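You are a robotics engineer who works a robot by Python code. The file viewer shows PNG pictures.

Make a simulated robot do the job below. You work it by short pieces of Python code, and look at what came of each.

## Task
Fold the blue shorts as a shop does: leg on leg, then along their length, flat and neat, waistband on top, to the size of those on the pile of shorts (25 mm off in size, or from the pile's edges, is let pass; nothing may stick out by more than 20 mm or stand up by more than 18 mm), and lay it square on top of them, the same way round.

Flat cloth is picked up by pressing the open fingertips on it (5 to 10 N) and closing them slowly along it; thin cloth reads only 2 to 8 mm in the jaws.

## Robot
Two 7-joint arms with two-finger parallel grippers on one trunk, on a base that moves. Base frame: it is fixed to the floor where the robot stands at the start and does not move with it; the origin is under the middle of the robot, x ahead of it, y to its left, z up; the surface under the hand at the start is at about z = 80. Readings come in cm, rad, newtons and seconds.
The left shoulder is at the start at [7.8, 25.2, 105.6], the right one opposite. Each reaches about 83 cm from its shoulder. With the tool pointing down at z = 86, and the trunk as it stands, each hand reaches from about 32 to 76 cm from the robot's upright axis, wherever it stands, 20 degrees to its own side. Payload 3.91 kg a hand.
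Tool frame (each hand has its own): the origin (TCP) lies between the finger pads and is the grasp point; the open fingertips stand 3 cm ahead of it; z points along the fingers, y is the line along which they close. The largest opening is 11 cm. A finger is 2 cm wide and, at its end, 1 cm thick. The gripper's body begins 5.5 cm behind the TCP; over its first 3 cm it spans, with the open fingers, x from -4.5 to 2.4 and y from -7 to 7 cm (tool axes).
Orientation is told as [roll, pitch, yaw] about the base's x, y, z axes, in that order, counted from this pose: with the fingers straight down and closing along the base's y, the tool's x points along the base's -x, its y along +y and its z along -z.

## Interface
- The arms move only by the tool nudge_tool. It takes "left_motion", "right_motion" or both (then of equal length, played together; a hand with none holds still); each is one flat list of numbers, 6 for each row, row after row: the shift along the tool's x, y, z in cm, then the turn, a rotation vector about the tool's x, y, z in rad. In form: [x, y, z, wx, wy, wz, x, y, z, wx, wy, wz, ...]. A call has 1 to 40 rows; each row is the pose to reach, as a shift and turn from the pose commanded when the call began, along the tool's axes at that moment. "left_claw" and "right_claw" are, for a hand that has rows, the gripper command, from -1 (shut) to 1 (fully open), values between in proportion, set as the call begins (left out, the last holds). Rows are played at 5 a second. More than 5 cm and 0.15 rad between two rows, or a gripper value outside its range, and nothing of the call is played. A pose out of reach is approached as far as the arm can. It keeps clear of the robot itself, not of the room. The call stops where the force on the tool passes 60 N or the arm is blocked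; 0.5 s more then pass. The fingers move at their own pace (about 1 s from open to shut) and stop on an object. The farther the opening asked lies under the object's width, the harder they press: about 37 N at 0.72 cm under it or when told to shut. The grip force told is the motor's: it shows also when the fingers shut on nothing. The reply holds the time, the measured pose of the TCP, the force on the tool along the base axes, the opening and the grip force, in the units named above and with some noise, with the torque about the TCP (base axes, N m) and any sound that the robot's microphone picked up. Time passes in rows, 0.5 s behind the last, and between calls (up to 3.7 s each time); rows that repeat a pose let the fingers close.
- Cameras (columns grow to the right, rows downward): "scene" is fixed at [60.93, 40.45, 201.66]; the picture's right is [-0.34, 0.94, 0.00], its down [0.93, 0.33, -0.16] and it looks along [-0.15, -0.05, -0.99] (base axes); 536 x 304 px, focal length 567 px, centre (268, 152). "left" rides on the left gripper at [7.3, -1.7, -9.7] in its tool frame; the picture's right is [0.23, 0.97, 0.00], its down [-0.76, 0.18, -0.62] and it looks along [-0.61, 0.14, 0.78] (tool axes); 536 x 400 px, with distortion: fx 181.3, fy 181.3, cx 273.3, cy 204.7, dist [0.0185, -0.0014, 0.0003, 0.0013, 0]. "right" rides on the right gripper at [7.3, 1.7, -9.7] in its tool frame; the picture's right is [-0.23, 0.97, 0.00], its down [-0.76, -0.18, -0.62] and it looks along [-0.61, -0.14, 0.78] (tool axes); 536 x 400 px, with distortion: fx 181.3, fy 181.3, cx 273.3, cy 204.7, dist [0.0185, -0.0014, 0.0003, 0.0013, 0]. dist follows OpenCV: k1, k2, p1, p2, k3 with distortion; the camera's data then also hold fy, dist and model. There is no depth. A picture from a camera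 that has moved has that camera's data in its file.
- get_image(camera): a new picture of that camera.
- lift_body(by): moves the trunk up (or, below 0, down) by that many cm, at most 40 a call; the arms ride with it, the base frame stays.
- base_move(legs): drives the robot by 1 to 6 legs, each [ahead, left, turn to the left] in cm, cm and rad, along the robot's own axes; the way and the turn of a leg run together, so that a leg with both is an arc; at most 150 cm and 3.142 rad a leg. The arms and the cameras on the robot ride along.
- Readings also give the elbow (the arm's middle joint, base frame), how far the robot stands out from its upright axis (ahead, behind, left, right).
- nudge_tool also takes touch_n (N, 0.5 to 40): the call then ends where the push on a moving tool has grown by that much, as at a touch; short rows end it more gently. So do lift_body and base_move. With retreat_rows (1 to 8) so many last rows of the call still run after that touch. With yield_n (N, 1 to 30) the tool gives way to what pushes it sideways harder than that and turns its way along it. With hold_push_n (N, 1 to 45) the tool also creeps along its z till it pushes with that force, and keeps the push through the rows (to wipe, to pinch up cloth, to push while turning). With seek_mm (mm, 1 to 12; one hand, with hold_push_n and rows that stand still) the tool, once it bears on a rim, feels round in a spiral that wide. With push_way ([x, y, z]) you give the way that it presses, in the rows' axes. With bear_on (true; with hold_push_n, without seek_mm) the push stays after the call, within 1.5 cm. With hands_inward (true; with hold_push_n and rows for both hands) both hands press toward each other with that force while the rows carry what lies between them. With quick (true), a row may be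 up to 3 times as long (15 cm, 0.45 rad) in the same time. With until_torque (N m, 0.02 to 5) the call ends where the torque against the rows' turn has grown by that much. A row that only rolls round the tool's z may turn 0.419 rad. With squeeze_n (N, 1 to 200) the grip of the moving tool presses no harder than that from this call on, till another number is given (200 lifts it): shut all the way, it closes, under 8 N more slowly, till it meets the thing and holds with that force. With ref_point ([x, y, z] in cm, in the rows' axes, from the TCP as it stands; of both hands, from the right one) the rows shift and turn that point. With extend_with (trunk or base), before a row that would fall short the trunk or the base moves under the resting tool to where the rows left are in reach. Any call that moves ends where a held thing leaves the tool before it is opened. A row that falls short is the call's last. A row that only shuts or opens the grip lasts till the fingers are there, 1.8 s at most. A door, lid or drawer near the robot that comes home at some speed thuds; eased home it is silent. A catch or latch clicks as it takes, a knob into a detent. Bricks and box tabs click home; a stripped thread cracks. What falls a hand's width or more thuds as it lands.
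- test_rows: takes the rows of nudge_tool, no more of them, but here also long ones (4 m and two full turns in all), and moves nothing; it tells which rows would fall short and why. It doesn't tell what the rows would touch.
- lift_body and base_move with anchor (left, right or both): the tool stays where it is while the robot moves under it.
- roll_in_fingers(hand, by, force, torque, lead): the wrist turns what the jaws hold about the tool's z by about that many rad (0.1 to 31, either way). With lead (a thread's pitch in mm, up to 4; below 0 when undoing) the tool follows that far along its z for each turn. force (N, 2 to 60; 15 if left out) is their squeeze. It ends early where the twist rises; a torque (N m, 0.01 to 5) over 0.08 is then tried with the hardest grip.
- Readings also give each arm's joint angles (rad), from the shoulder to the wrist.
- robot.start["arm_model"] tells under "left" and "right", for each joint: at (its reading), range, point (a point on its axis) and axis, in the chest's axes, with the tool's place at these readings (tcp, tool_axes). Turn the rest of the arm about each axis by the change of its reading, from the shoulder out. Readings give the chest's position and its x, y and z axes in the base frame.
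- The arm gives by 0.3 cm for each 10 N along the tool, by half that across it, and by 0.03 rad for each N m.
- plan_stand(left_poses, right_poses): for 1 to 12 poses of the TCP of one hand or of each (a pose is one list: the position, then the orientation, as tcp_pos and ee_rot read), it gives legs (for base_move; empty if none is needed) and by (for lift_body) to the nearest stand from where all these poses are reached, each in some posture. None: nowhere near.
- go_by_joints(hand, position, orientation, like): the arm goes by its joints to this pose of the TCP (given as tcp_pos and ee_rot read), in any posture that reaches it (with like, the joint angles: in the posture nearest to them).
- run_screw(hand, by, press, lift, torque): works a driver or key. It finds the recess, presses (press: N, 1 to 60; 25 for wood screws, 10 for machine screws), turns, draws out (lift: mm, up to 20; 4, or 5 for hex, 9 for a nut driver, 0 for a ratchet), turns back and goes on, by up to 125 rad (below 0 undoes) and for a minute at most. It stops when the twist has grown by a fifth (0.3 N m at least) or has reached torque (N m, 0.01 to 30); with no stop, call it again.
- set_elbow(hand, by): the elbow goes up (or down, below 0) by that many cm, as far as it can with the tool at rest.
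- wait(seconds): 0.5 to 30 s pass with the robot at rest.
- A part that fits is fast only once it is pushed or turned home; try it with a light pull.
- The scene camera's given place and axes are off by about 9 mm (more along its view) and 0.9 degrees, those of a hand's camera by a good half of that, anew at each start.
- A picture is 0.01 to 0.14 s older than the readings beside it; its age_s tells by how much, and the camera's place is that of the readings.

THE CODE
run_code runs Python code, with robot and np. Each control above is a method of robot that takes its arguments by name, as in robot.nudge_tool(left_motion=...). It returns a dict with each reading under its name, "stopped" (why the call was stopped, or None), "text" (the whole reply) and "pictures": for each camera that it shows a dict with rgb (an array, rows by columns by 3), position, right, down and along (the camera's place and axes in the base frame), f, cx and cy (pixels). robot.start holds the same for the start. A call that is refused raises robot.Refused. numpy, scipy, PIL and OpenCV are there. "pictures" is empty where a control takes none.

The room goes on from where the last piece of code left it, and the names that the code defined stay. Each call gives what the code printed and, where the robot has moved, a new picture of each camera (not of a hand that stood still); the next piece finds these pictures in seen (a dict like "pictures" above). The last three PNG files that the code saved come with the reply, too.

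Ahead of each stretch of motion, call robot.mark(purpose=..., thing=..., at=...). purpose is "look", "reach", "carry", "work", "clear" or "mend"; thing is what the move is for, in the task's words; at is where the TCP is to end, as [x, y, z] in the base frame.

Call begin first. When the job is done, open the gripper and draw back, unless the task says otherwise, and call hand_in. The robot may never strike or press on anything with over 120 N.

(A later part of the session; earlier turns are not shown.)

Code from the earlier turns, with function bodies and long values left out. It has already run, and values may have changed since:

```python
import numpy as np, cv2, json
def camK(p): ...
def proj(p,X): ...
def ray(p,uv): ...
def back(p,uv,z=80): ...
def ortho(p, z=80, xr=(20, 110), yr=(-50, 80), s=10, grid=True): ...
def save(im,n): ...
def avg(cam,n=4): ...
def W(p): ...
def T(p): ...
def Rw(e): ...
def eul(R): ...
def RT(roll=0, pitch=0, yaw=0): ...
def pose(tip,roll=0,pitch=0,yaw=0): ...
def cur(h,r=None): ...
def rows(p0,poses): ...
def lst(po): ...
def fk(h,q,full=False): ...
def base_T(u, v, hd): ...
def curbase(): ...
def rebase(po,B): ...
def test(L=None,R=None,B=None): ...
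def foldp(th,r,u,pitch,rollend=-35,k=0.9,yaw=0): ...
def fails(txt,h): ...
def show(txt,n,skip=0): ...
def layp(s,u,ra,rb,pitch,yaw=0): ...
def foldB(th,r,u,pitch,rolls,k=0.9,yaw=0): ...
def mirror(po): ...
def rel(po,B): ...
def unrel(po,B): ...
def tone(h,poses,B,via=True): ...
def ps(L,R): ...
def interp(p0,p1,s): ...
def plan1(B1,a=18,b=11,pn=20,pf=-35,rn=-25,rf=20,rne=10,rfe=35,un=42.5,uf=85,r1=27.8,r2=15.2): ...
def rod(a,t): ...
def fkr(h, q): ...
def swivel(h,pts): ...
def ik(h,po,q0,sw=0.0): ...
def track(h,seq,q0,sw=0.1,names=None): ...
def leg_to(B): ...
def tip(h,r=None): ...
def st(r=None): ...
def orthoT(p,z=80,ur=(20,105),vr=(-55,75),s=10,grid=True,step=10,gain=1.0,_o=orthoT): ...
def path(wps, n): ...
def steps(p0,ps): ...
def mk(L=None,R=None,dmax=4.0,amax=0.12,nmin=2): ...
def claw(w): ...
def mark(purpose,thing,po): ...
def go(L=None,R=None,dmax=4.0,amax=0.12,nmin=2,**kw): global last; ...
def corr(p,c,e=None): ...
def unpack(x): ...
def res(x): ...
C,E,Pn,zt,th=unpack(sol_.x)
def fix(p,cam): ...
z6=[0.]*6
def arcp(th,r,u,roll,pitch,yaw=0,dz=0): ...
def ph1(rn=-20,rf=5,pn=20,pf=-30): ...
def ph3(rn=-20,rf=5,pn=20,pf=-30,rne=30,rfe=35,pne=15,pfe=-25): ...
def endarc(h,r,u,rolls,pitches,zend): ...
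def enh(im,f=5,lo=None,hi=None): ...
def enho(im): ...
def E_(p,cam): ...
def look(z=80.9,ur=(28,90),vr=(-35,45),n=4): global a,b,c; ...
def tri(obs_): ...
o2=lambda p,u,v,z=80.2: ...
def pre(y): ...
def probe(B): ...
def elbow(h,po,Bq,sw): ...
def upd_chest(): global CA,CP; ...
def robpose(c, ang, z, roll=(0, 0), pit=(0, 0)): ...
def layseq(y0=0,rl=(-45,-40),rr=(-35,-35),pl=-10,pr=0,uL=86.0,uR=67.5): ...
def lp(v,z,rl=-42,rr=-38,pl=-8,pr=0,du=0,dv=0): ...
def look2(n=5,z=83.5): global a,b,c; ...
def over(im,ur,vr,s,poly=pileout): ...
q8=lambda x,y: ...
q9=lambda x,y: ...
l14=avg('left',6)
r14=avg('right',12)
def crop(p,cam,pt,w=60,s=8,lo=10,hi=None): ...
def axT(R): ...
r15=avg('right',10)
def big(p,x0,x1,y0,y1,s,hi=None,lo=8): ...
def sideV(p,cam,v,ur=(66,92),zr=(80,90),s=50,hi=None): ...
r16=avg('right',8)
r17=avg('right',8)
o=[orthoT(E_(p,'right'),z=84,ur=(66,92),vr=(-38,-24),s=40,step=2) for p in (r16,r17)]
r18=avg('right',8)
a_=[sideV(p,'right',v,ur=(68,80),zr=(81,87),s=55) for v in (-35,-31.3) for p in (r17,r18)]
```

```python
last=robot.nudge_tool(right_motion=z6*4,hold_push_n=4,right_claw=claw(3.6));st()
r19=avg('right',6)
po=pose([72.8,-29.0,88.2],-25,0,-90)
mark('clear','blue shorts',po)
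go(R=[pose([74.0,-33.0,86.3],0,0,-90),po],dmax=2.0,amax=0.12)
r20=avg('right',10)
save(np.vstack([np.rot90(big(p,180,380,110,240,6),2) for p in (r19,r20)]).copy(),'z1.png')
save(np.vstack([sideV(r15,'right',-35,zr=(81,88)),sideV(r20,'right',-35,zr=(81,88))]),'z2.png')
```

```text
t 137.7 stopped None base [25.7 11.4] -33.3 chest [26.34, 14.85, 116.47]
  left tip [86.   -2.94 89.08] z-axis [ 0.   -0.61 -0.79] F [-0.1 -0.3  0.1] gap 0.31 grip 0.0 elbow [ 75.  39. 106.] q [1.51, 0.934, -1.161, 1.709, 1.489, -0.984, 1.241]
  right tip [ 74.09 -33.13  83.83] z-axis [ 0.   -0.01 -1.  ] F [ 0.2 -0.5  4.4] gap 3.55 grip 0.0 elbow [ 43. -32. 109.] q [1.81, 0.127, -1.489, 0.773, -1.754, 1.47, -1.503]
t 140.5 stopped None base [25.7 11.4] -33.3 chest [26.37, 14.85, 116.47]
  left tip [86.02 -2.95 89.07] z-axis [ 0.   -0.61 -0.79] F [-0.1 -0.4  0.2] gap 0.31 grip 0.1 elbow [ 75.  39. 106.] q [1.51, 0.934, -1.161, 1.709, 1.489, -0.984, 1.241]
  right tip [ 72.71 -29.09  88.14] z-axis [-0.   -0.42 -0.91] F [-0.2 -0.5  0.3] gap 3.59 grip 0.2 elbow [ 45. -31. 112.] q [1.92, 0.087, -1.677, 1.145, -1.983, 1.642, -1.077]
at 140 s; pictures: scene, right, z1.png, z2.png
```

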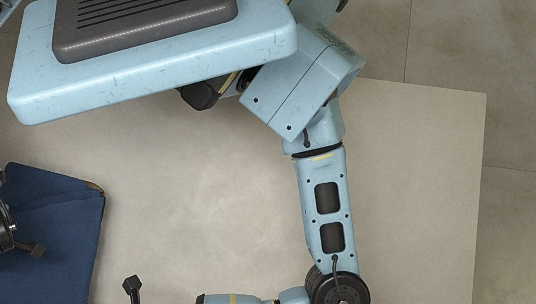

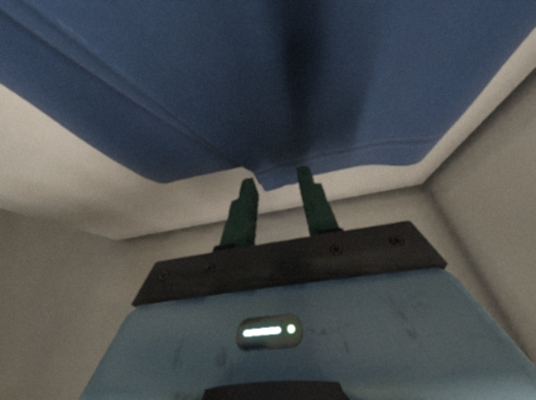

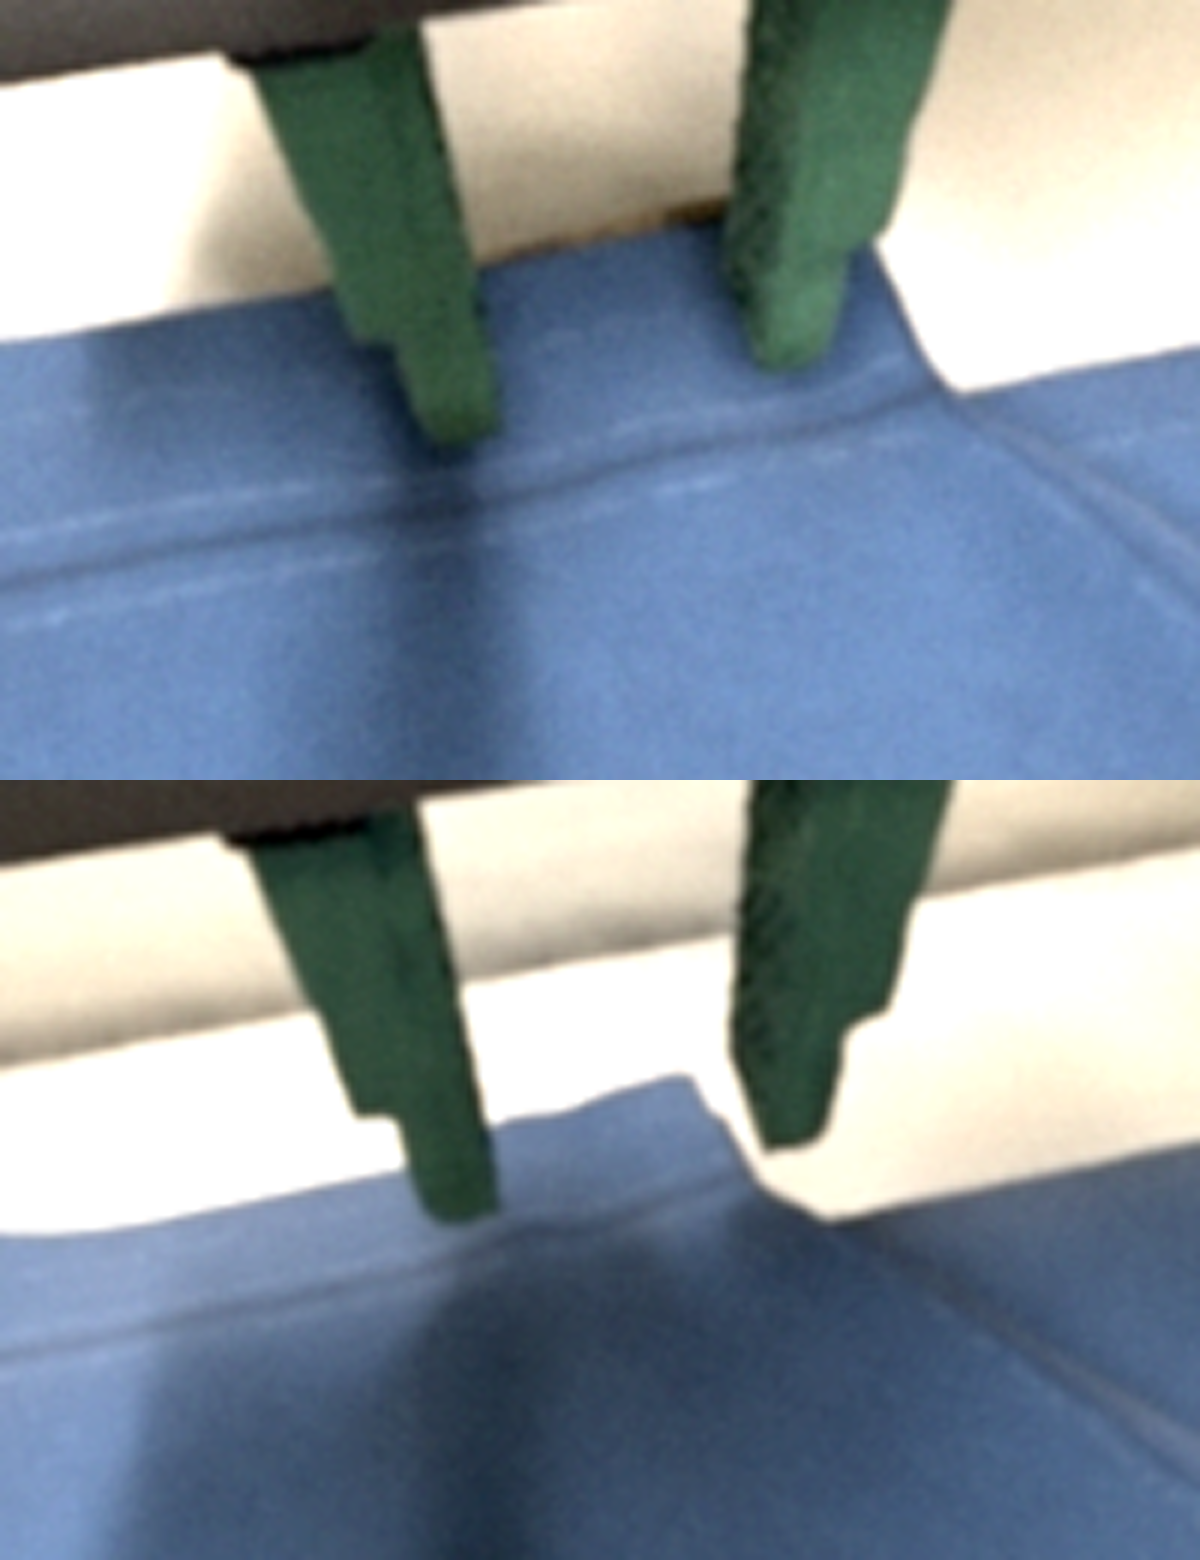

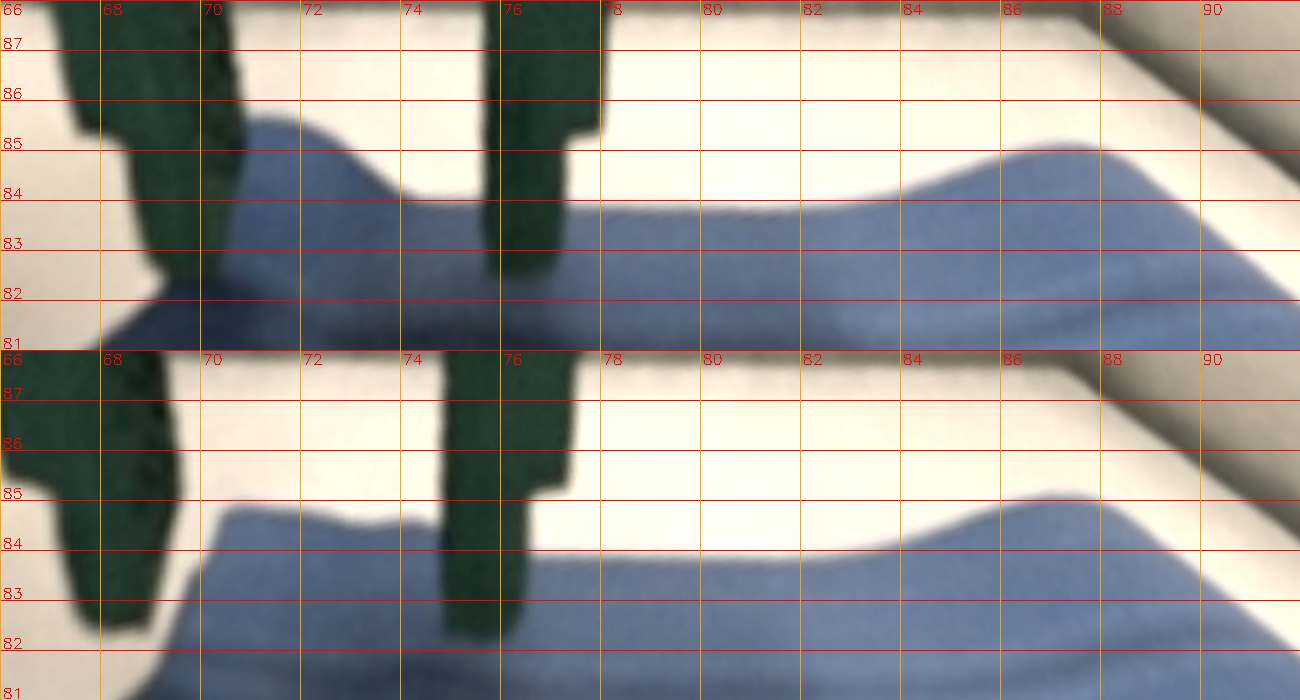

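```python
CAM={'left':(np.array([7.3,-1.7,-9.7]),[0.23,0.97,0],[-0.76,0.18,-0.62],[-0.61,0.14,0.78]),'right':(np.array([7.3,1.7,-9.7]),[-0.23,0.97,0],[-0.76,-0.18,-0.62],[-0.61,-0.14,0.78])}
def camat(h,po,like):
    q=dict(like);c_,r_,d_,a_=CAM[h]
    q['position']=po[0]+po[1]@c_;q['right']=po[1]@np.array(r_);q['down']=po[1]@np.array(d_);q['along']=po[1]@np.array(a_);return q
keys={'farfold':[88,-11,85.5],'nearfold':[63.5,-10,85],'farwaist':[88,-35,85],'curl':[71,-35,85],'nearhem':[59,-30,84]}
for t_,a_ in [([76,7,90],(-55,0,-60)),([76,7,90],(-50,0,-90)),([76,6,91],(-45,0,-90)),([78,7,90],(-55,0,-30))]:
    po=pose(t_,*a_);q=camat('left',po,l14)
    print(t_,a_,'cam',T(q['position']).round(1),{k:proj(q,W(v))[0].round(0).tolist() for k,v in keys.items()},test(L=[po])[:150],elbow('left',po,curbase(),0))
for t_,a_ in [([54,-20,92],(0,-40,0)),([53,-20,92],(0,-45,-10)),([52,-18,93],(0,-30,-10))]:
    po=pose(t_,*a_);q=camat('right',po,r14)
    print(t_,a_,'cam',T(q['position']).round(1),{k:proj(q,W(v))[0].round(0).tolist() for k,v in keys.items()},test(R=[po])[:150],elbow('right',po,curbase(),0))
```

```text
[76, 7, 90] (-55, 0, -60) cam [70.9 20.5 92.8] {'farfold': [294.0, 192.0], 'nearfold': [178.0, 88.0], 'farwaist': [258.0, 182.0], 'curl': [211.0, 146.0], 'nearhem': [169.0, 103.0]} every row is in reach (array([ 65.6,  53.5, 108.3]), array([ 0.69,  1.37, -0.6 ,  2.19,  1.65, -0.52, -0.01]), np.float64(0.0))
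[76, 7, 90] (-50, 0, -90) cam [74.3 21.4 92.6] {'farfold': [325.0, 183.0], 'nearfold': [189.0, 150.0], 'farwaist': [293.0, 192.0], 'curl': [240.0, 181.0], 'nearhem': [196.0, 166.0]} every row is in reach (array([ 66.7,  52.8, 109.1]), array([ 0.9 ,  1.38, -0.78,  2.21,  1.55, -0.6 , -0.39]), np.float64(0.0))
[76, 6, 91] (-45, 0, -90) cam [74.3 20.1 94.8] {'farfold': [326.0, 186.0], 'nearfold': [188.0, 152.0], 'farwaist': [292.0, 199.0], 'curl': [238.0, 189.0], 'nearhem': [194.0, 173.0]} every row is in reach (array([ 68.6,  51.3, 110.5]), array([ 1.3 ,  1.36, -1.12,  2.22,  1.48, -0.69, -0.23]), np.float64(0.0))
[78, 7, 90] (-55, 0, -30) cam [70.8 18.7 95.5] {'farfold': [255.0, 185.0], 'nearfold': [185.0, 2.0], 'farwaist': [218.0, 160.0], 'curl': [184.0, 95.0], 'nearhem': [154.0, 14.0]} every row is in reach (array([ 66.3,  53. , 108.4]), array([ 0.8 ,  1.36, -0.69,  2.12,  1.74, -0.53,  0.43]), np.float64(0.0))
[54, -20, 92] (0, -40, 0) cam [ 40.2 -18.3  97. ] {'farfold': [326.0, 191.0], 'nearfold': [353.0, 137.0], 'farwaist': [239.0, 205.0], 'curl': [207.0, 189.0], 'nearhem': [193.0, 148.0]} right hand would fall short: row 1 (row 1: joint 4 at its end (1 is at the shoulder); short by 0.5 cm and 0.017 rad; the last pose is in reach with th (array([ 22.9, -45.7, 111.4]), array([ 1.84,  0.88, -1.69,  2.53, -2.49,  1.22, -1.92]), np.float64(0.0))
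[53, -20, 92] (0, -45, -10) cam [ 39.1 -17.1  96.1] {'farfold': [336.0, 172.0], 'nearfold': [353.0, 118.0], 'farwaist': [253.0, 199.0], 'curl': [221.0, 191.0], 'nearhem': [200.0, 159.0]} right hand would fall short: row 1 (row 1: joint 4 at its end (1 is at the shoulder); short by 2.3 cm and 0.14 rad; the last pose is in reach with the (array([ 20.9, -45.9, 110.4]), array([ 1.78,  0.94, -1.72,  2.59, -2.66,  1.2 , -1.7 ]), np.float64(0.0))
[52, -18, 93] (0, -30, -10) cam [ 39.7 -15.1 100.6] {'farfold': [339.0, 206.0], 'nearfold': [341.0, 148.0], 'farwaist': [257.0, 229.0], 'curl': [224.0, 214.0], 'nearhem': [204.0, 177.0]} right hand would fall short: row 1 (row 1: joint 4 at its end (1 is at the shoulder); short by 0.5 cm and 0.017 rad; the last pose is in reach with th (array([ 26.2, -45.1, 113.4]), array([ 1.92,  0.79, -1.65,  2.53, -2.2 ,  1.35, -1.74]), np.float64(0.0))
at 140 s; pictures: scene
```

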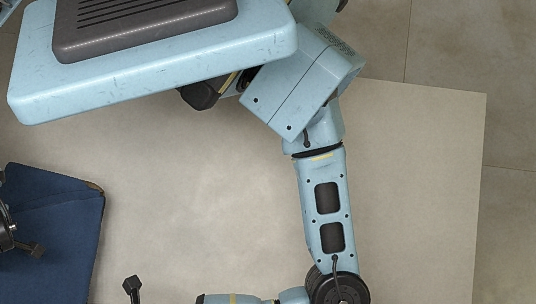

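```python
pL=pose([77,7,91],-48,0,-75)
pR=pose([55,-24,99],0,-10,-25)
wR=[pose([68,-27.5,94],-17,-3,-72),pR]
print(elbow('right',pR,curbase(),0),test(L=[pL]),test(R=wR))
mark('clear','blue shorts',pR)
go(L=[pose([83,1.5,91],-41,0,-25),pL],R=wR,left_claw=1,right_claw=1,squeeze_n=200,amax=0.13)
l21=avg('left',12);r21=avg('right',12);s21=avg('scene',6)
save(np.rot90(big(l21,140,400,90,250,6),2).copy(),'z1.png')
save(np.rot90(big(r21,170,430,100,300,6),2).copy(),'z2.png')
```

```text
(array([ 28.1, -44.4, 118.5]), array([ 2.1 ,  0.72, -1.52,  2.12, -1.58,  1.51, -1.88]), np.float64(0.0)) every row is in reach every row is in reach
t 144.1 stopped None base [25.7 11.4] -33.3 chest [26.37, 14.83, 116.47]
  left tip [77.03  7.01 91.01] z-axis [ 0.   -0.74 -0.67] F [-0.2 -0.6 -0.2] gap 10.96 grip 0.1 elbow [ 68.  52. 111.] q [1.246, 1.405, -1.089, 2.19, 1.6, -0.611, -0.115]
  right tip [ 55.01 -24.03  98.86] z-axis [ 0.18  0.   -0.98] F [0.2 0.3 0. ] gap 10.96 grip 0.1 elbow [ 28. -44. 116.] q [2.002, 0.723, -1.407, 2.124, -1.616, 1.585, -1.887]
at 144 s; pictures: scene, right, left, z1.png, z2.png
```

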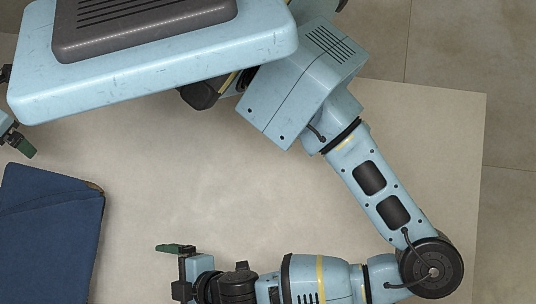

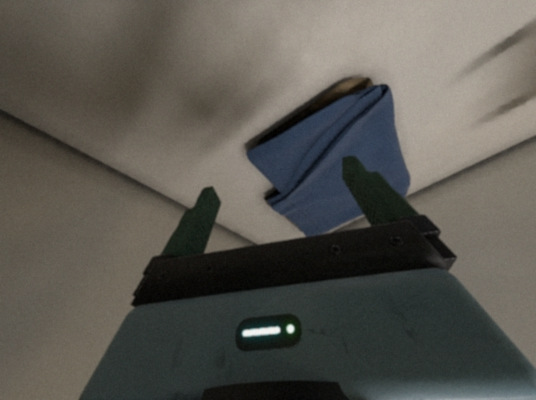

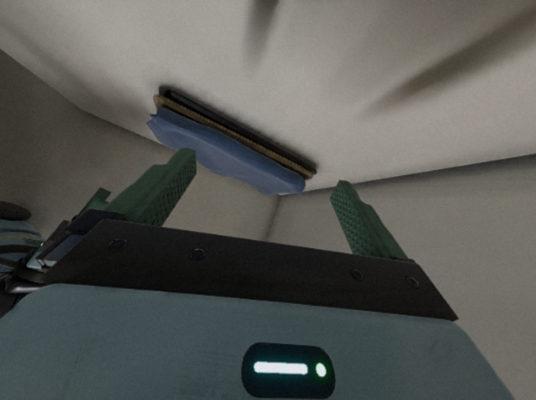

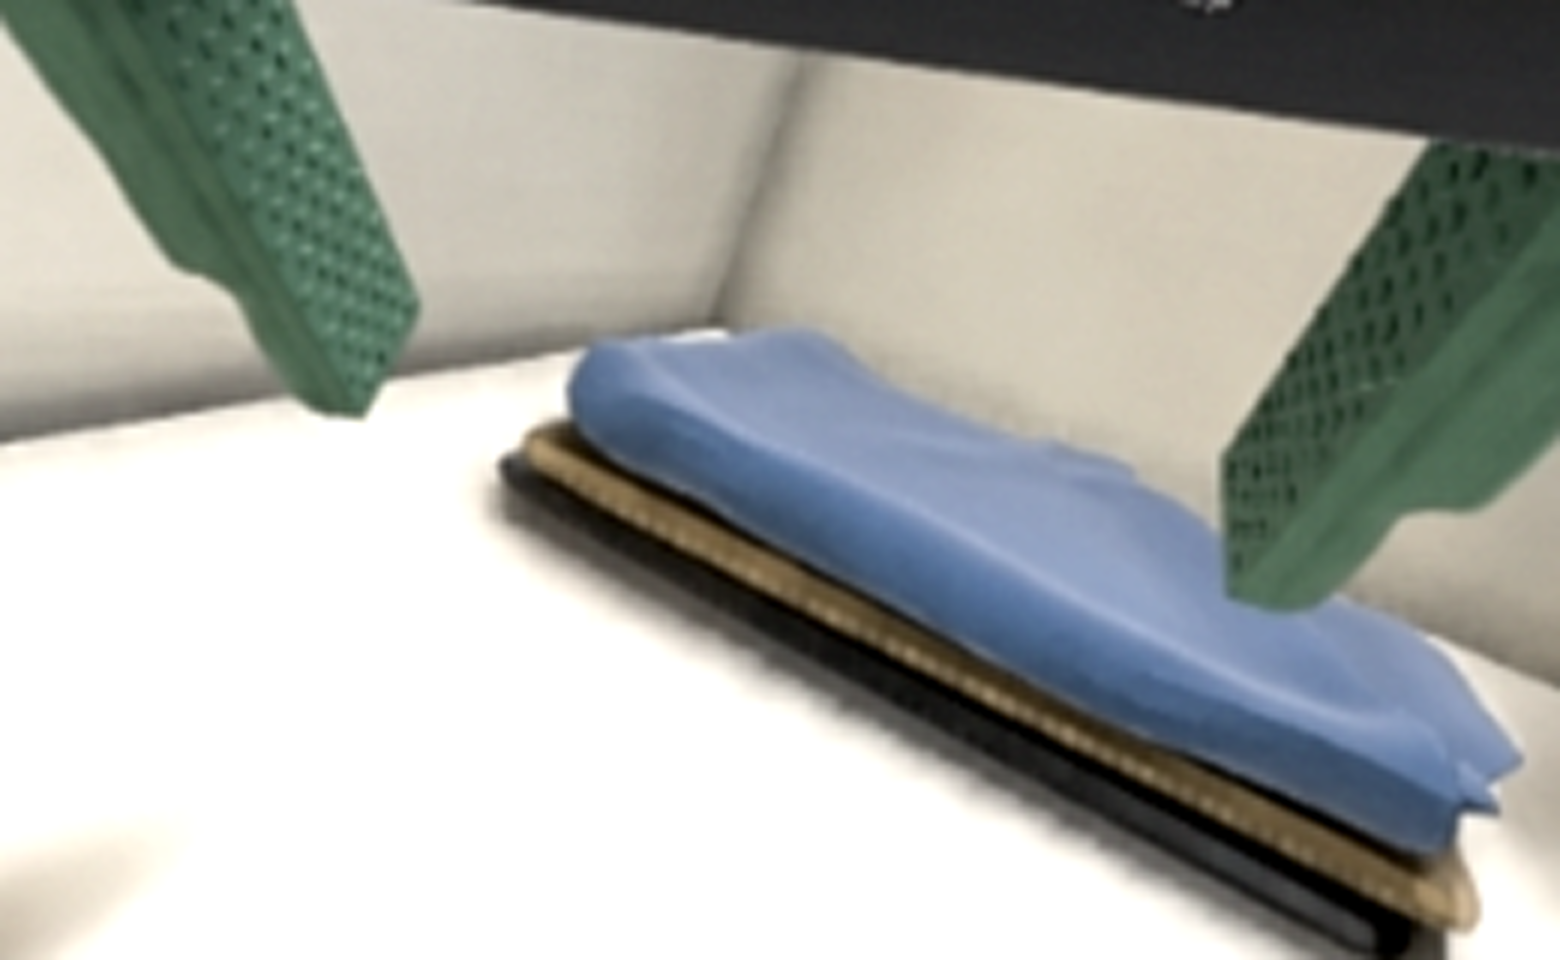

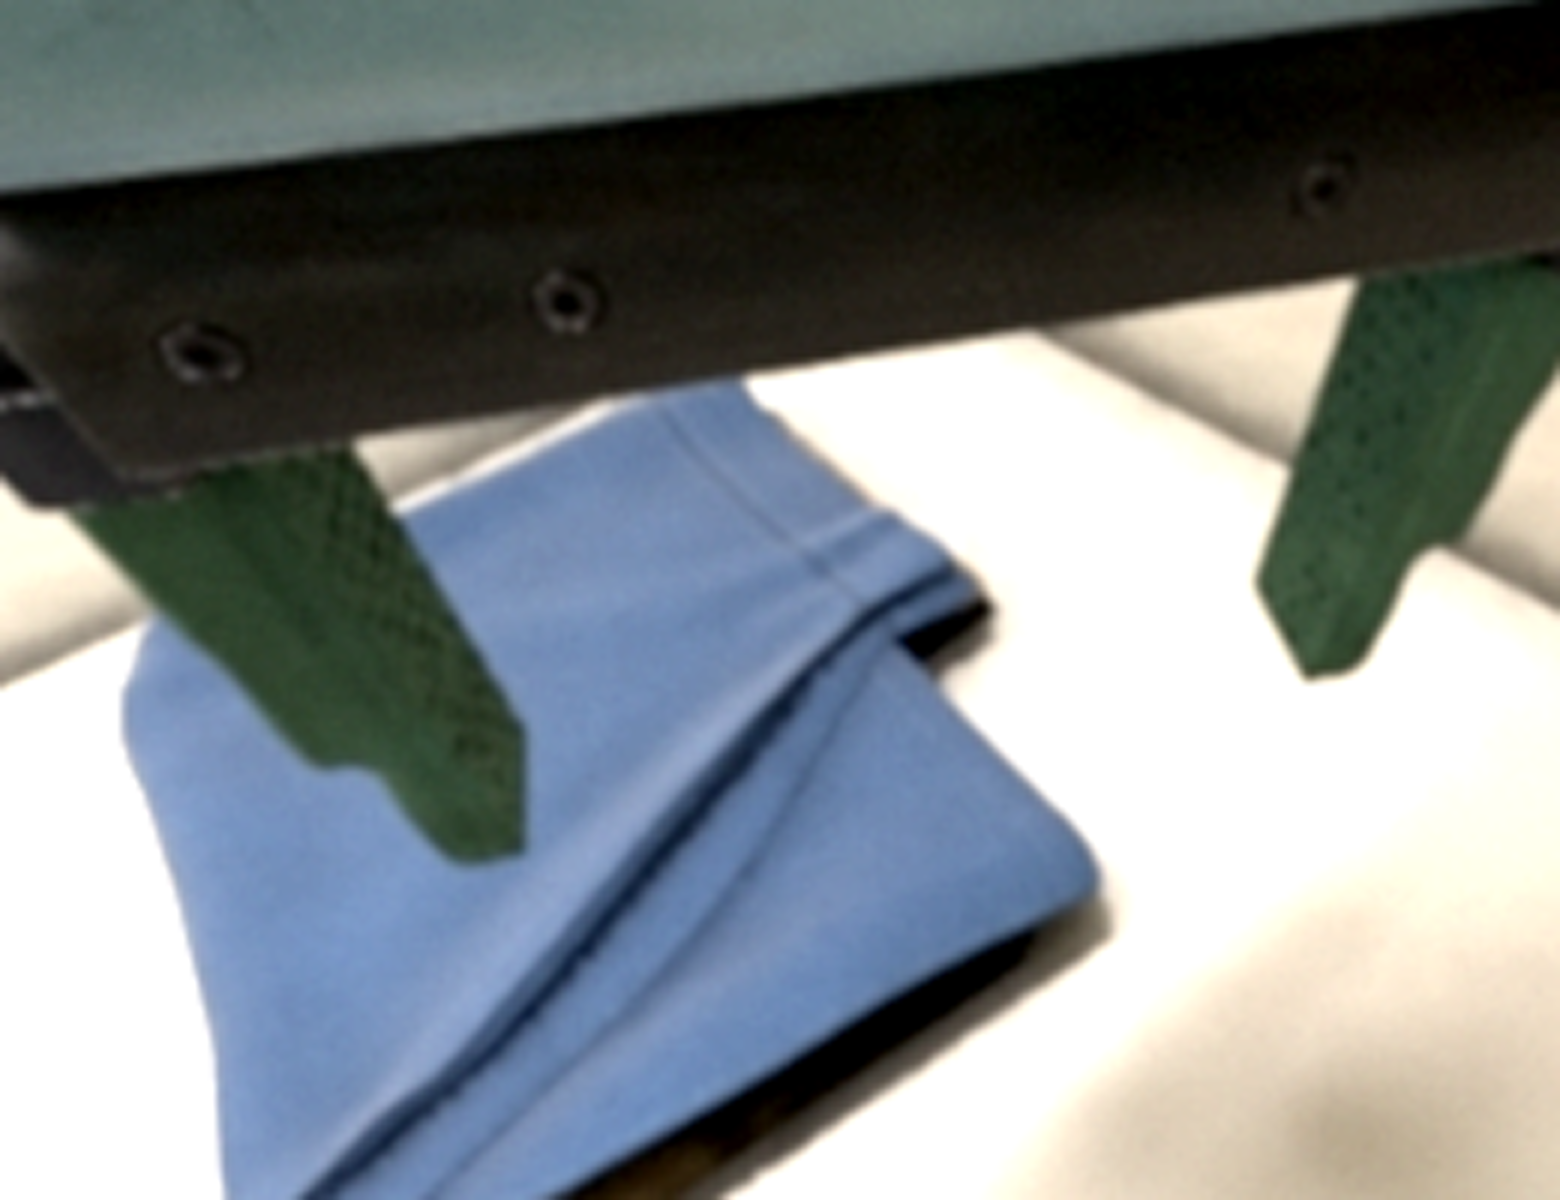

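```python
save(np.vstack([sideV(l21,'left',v,ur=(56,94),zr=(78,89),s=40,hi=140) for v in (-9.3,-11)]),'z1.png')
ur,vr=(54,98),(-46,0)
o1=over(orthoT(E_(r21,'right'),z=83.8,ur=ur,vr=vr,s=17,step=4),ur,vr,17)
o2_=over(orthoT(E_(s21,'scene'),z=83.8,ur=ur,vr=vr,s=17,step=4),ur,vr,17)
save(np.hstack([o1,o2_]),'z2.png')
save(np.rot90(big(r21,300,430,60,220,8),2).copy(),'z3.png')
print(T(fix(l21,'left')['position']),T(fix(r21,'right')['position']))
```

```text
[73.88132104 20.63249531 94.77042256] [ 46.01110294 -19.06802211 110.9258585 ]
at 144 s; pictures: z1.png, z2.png, z3.png
```

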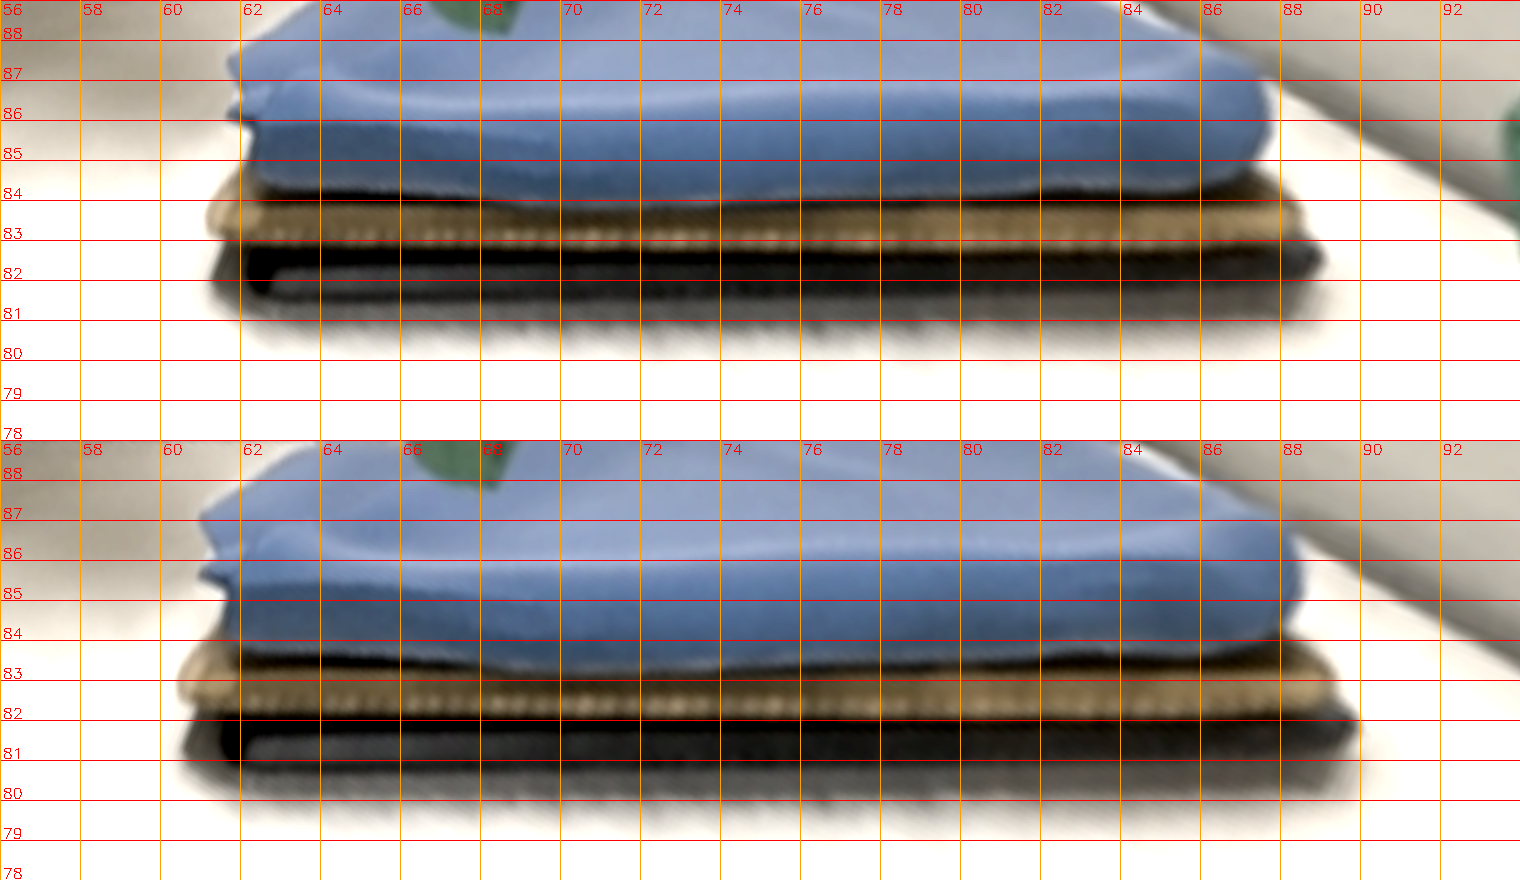

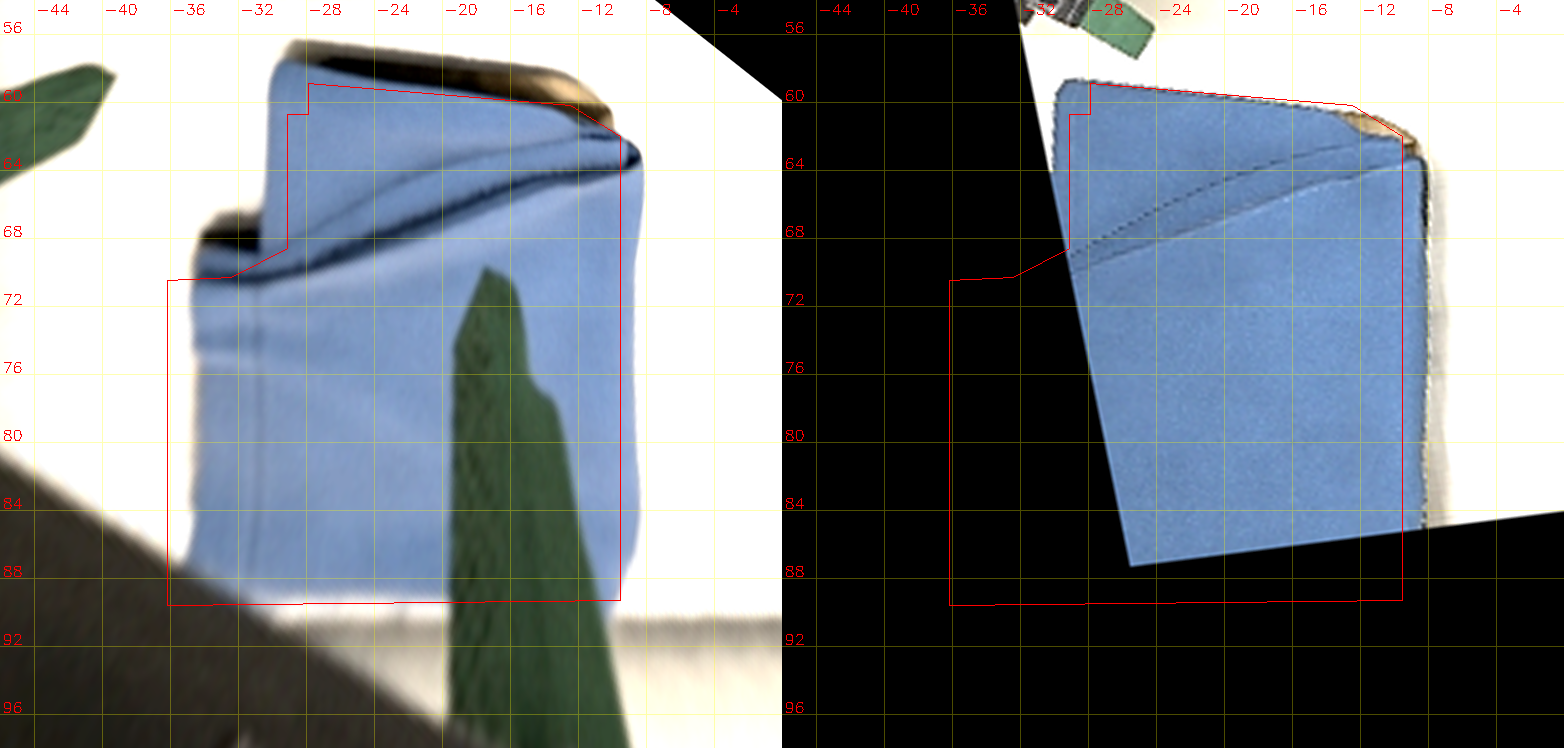

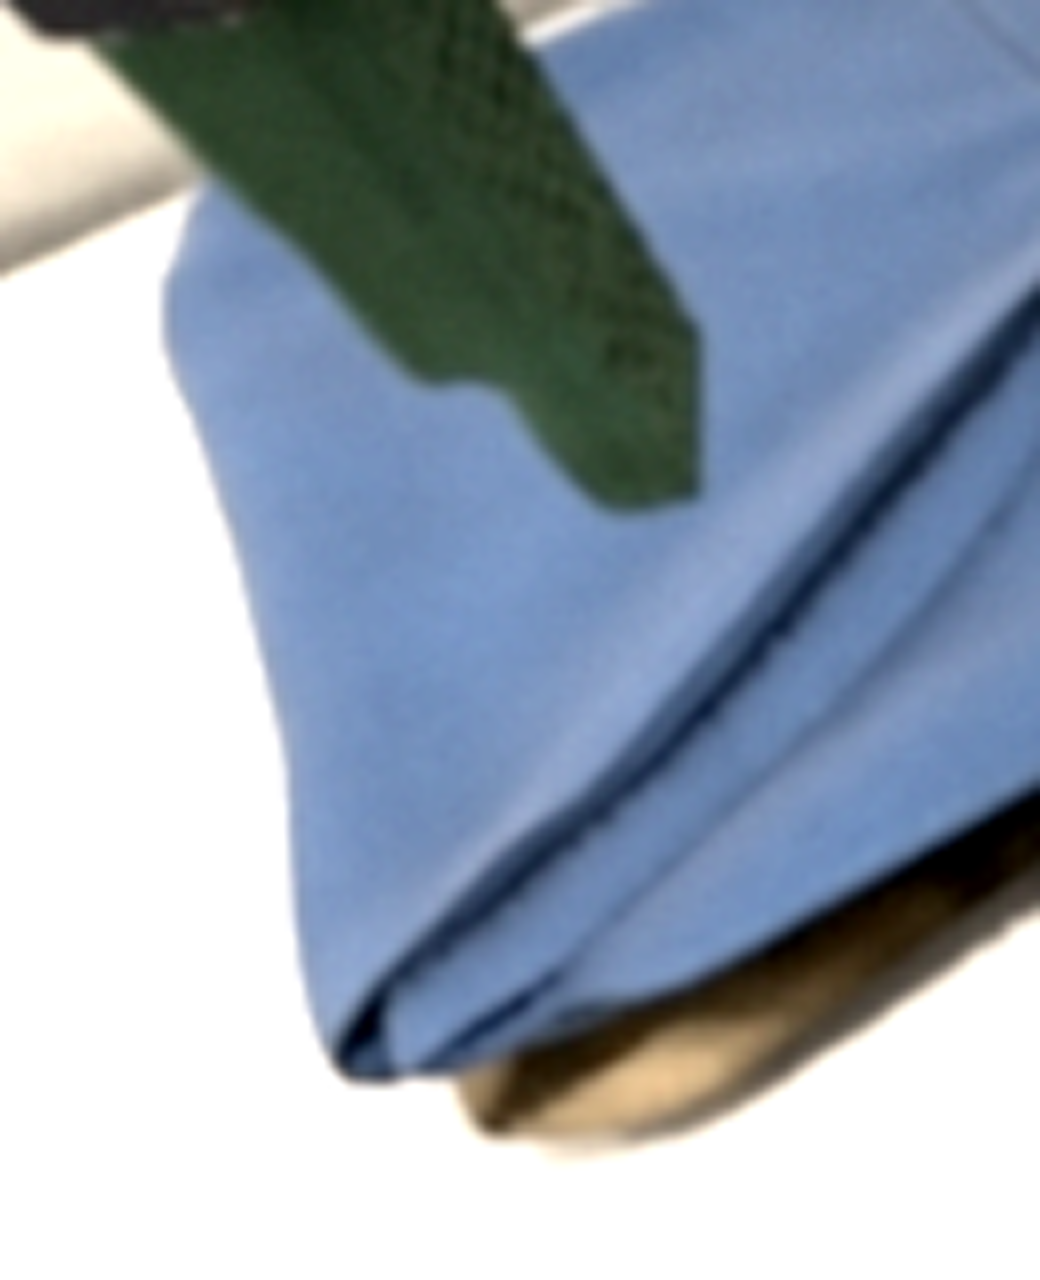

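```python
def sideU(p,cam,u,vr=(-38,-5),zr=(80,90),s=45,hi=None):
    q=fix(p,cam) if cam else p
    vs=np.arange(vr[0],vr[1],1/s);zs=np.arange(zr[1],zr[0],-1/s)
    V,Z=np.meshgrid(vs,zs)
    P=np.stack([np.full(V.size,u),V.ravel(),Z.ravel()],1)
    Rw_=np.array([W([1,0,0])-W([0,0,0]),W([0,1,0])-W([0,0,0]),W([0,0,1])-W([0,0,0])])
    uv=proj(q,P@Rw_+W([0,0,0])).astype(np.float32)
    im=cv2.remap(p['rgb'],uv[:,0].reshape(V.shape),uv[:,1].reshape(V.shape),cv2.INTER_CUBIC).astype(float)
    im=(np.clip((im-8)/((hi or 130)-8),0,1)**0.9*255).astype(np.uint8).copy()
    for z in range(int(zr[0]),int(zr[1])+1):
        y=int((zr[1]-z)*s);cv2.line(im,(0,y),(im.shape[1],y),(255,0,0),1);cv2.putText(im,str(z),(2,y-2),0,0.5,(255,0,0),1)
    for v in range(int(vr[0]),int(vr[1])+1,2):
        x=int((v-vr[0])*s);cv2.line(im,(x,0),(x,im.shape[0]),(255,160,0),1);cv2.putText(im,str(v),(x+2,14),0,0.5,(255,0,0),1)
    return im
save(np.vstack([sideV(l21,'left',-35,ur=(56,94),zr=(80,89),s=40,hi=140),sideV(l21,'left',-53,ur=(62,100),zr=(77,86),s=40,hi=140),sideV(r20,'right',-53,ur=(62,100),zr=(77,86),s=40,hi=180)]),'z1.png')
save(np.vstack([sideU(p,c_,88.3,zr=(82,89),hi=h_) for p,c_,h_ in ((l21,'left',140),(l14,'left',180),(r21,'right',150),(r20,'right',150))]),'z2.png')
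print(C)
```

```text
{'scene': array([-0.2418592 ,  0.16731965,  0.03093258,  0.00354302, -0.00146327,
       -0.0023189 ]), 'left': array([ 0.12343011,  0.26666415,  0.48041024,  0.00456296, -0.00337319,
       -0.00630213]), 'right': array([-0.25511845, -0.15454645, -1.14889793, -0.00325982, -0.00552938,
       -0.00300672])}
at 144 s; pictures: z1.png, z2.png
```

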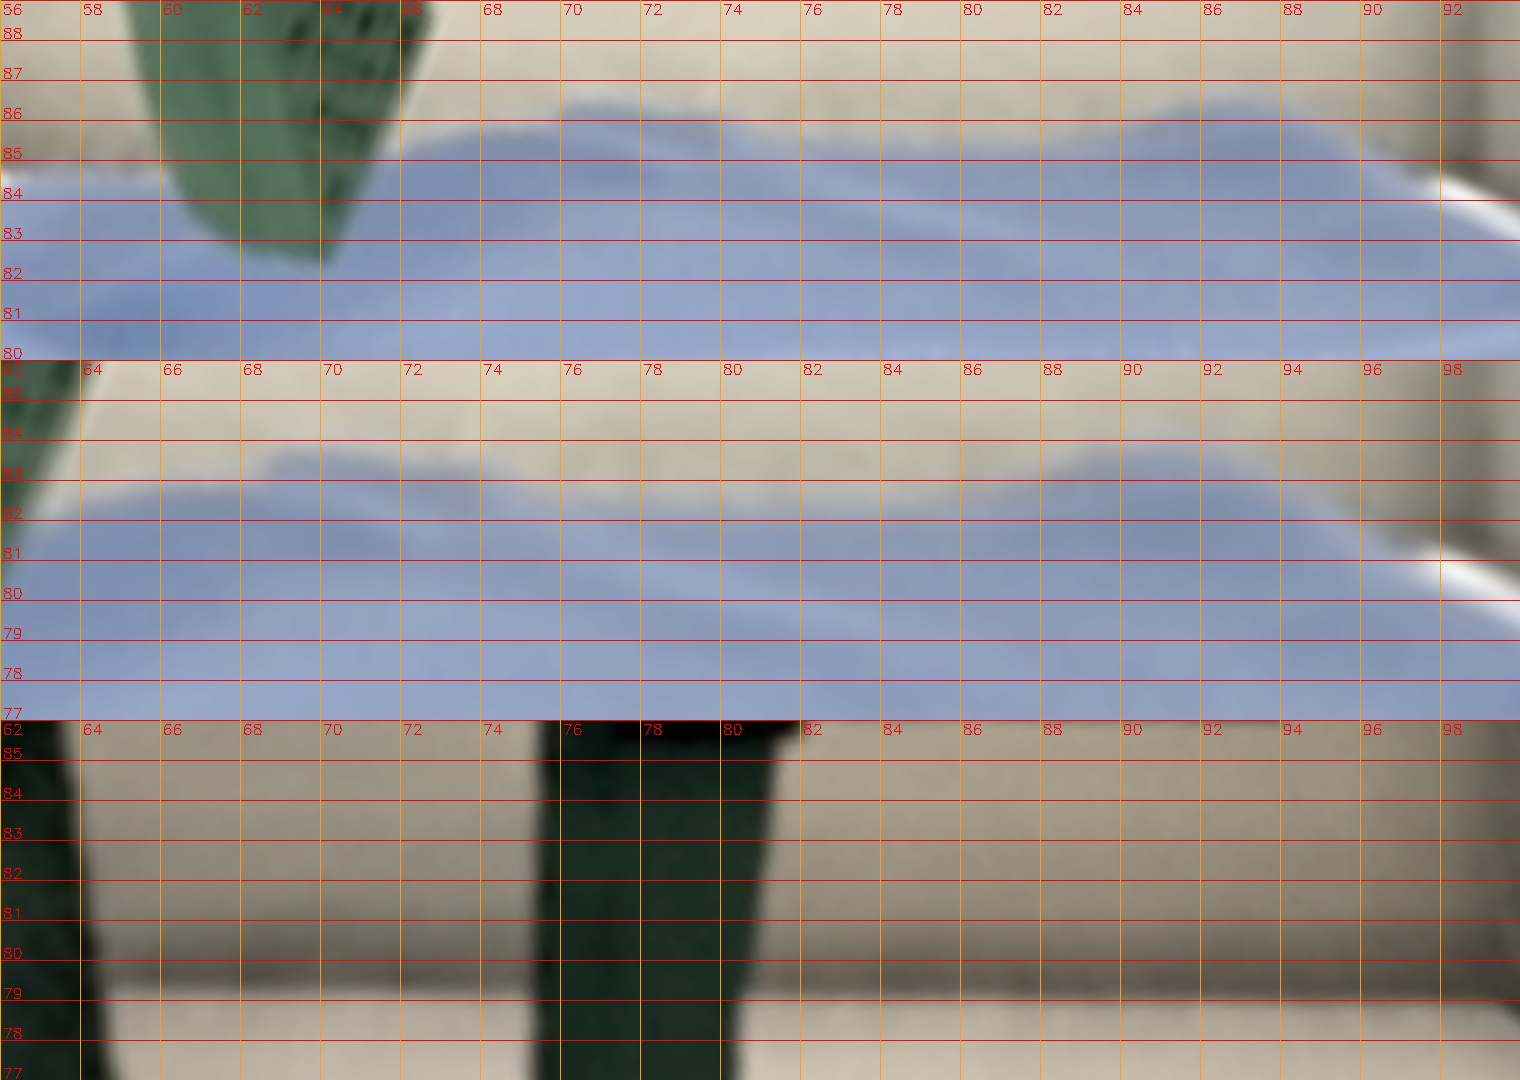

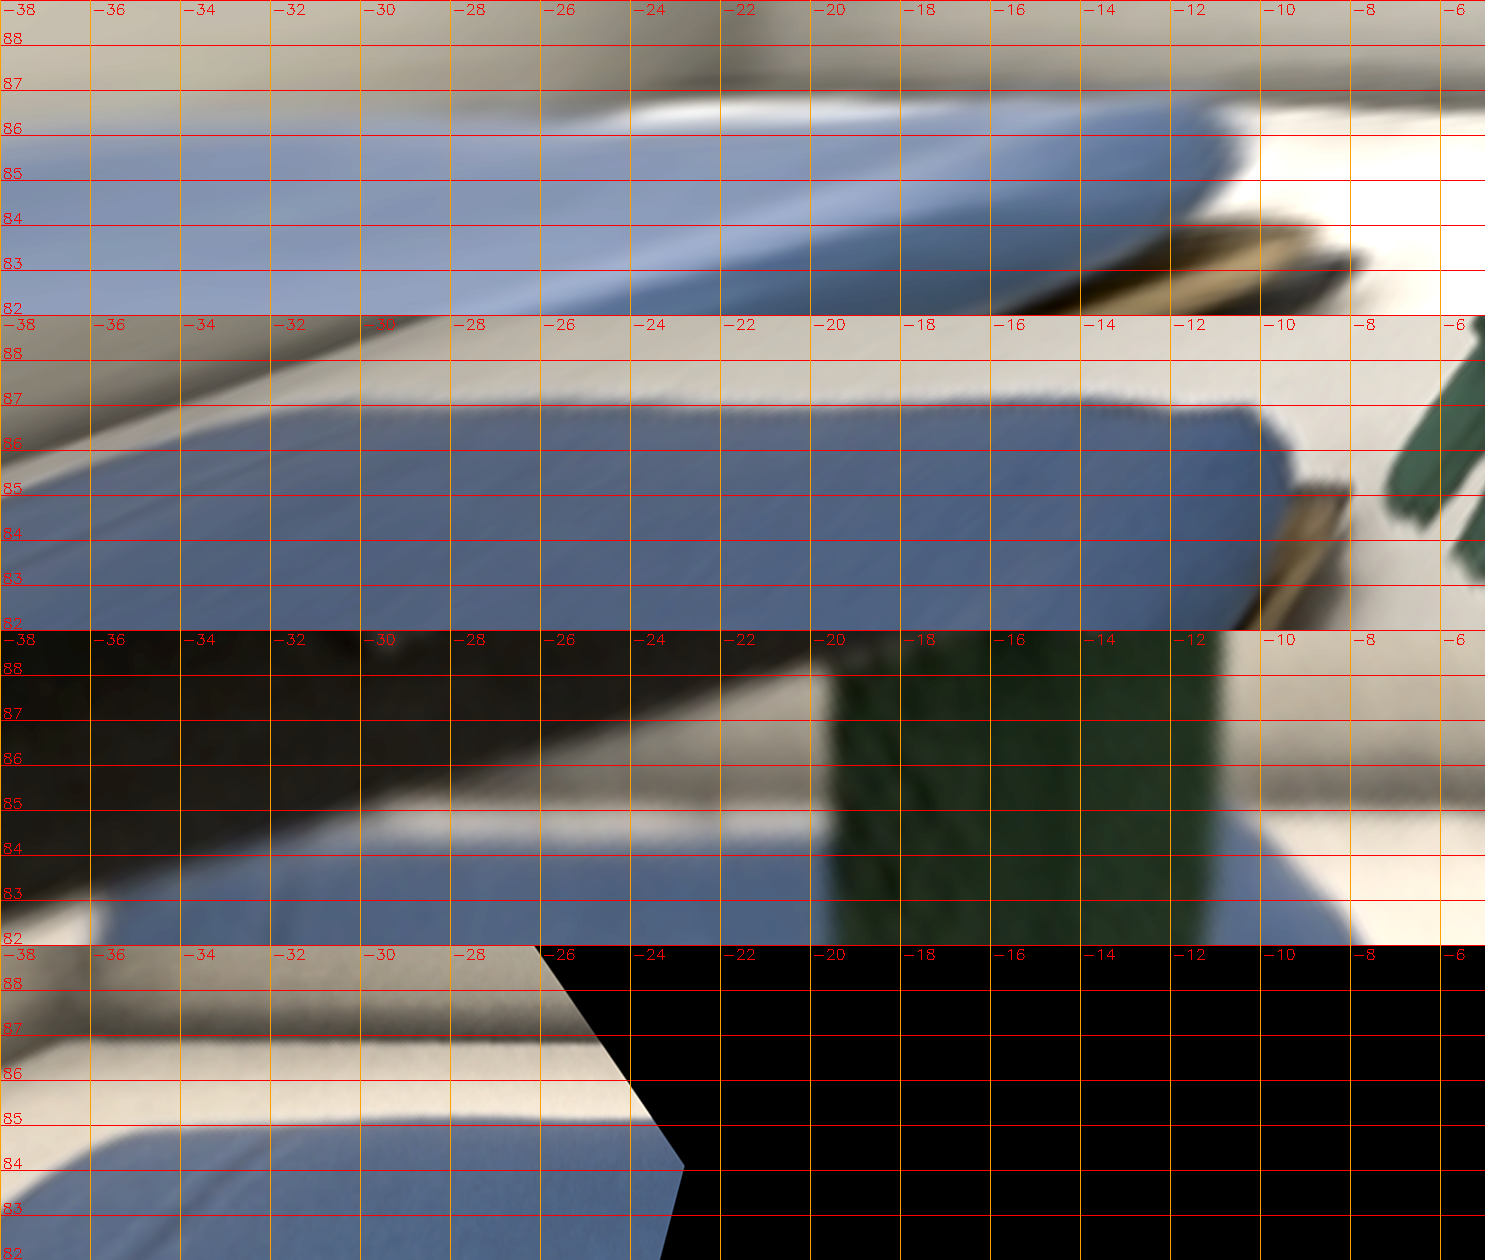

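```python
Rw_=np.array([W([1,0,0])-W([0,0,0]),W([0,1,0])-W([0,0,0]),W([0,0,1])-W([0,0,0])])
def patch(p,cam,uc,vc,z,h=2.5,s=12):
    q=fix(p,cam);g=np.arange(-h,h,1/s);U,V=np.meshgrid(uc+g,vc+g,indexing='ij')
    uv=proj(q,np.stack([U.ravel(),V.ravel(),np.full(U.size,z)],1)@Rw_+W([0,0,0])).astype(np.float32)
    if uv.min()<0 or uv[:,0].max()>535 or uv[:,1].max()>399: return None
    im=cv2.remap(np.log(p['rgb'].astype(np.float32).sum(2)+1),uv[:,0].reshape(U.shape),uv[:,1].reshape(U.shape),cv2.INTER_LINEAR)
    d=cv2.GaussianBlur(im,(0,0),1.2)-cv2.GaussianBlur(im,(0,0),4);d=d[6:-6,6:-6];return (d-d.mean())/d.std()
zs=np.arange(83,86.01,0.1)
for (uc,vc) in [(76,-33),(78,-28),(76,-26),(76,-23),(80,-25),(73,-24),(76,-20)]:
    for na,nb in (('r19','r20'),('r16','r15'),('r14','r20'),('r14','r19')):
        cs=[]
        for z in zs:
            A=patch(globals()[na],'right',uc,vc,z);B=patch(globals()[nb],'right',uc,vc,z)
            cs.append(np.nan if A is None or B is None else (A*B).mean())
        cs=np.array(cs)
        if np.isfinite(cs).any(): print((uc,vc),na,nb,'z',zs[np.nanargmax(cs)].round(1),'ncc',np.nanmax(cs).round(2),'med',np.nanmedian(cs).round(2))
```

```text
(76, -33) r19 r20 z 83.5 ncc 0.08 med 0.02
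(76, -33) r16 r15 z 83.3 ncc 0.14 med 0.01
(76, -33) r14 r20 z 83.8 ncc 0.26 med 0.09
(76, -33) r14 r19 z 83.5 ncc 0.17 med 0.09
(78, -28) r19 r20 z 86.0 ncc -0.07 med -0.38
(78, -28) r16 r15 z 84.7 ncc 0.42 med 0.25
(78, -28) r14 r20 z 83.0 ncc 0.11 med 0.07
(78, -28) r14 r19 z 85.1 ncc 0.02 med -0.03
(76, -26) r19 r20 z 84.9 ncc -0.29 med -0.4
(76, -26) r16 r15 z 83.0 ncc 0.52 med 0.41
(76, -26) r14 r20 z 83.4 ncc 0.16 med 0.09
(76, -26) r14 r19 z 85.6 ncc 0.09 med -0.03
(76, -23) r14 r20 z 83.4 ncc 0.13 med -0.03
(80, -25) r14 r20 z 83.5 ncc 0.03 med 0.01
(73, -24) r14 r20 z 83.1 ncc 0.29 med -0.15
at 144 s; pictures: none, as the robot has not moved
```

Request:
hand_in()

```text
Handed in.
```

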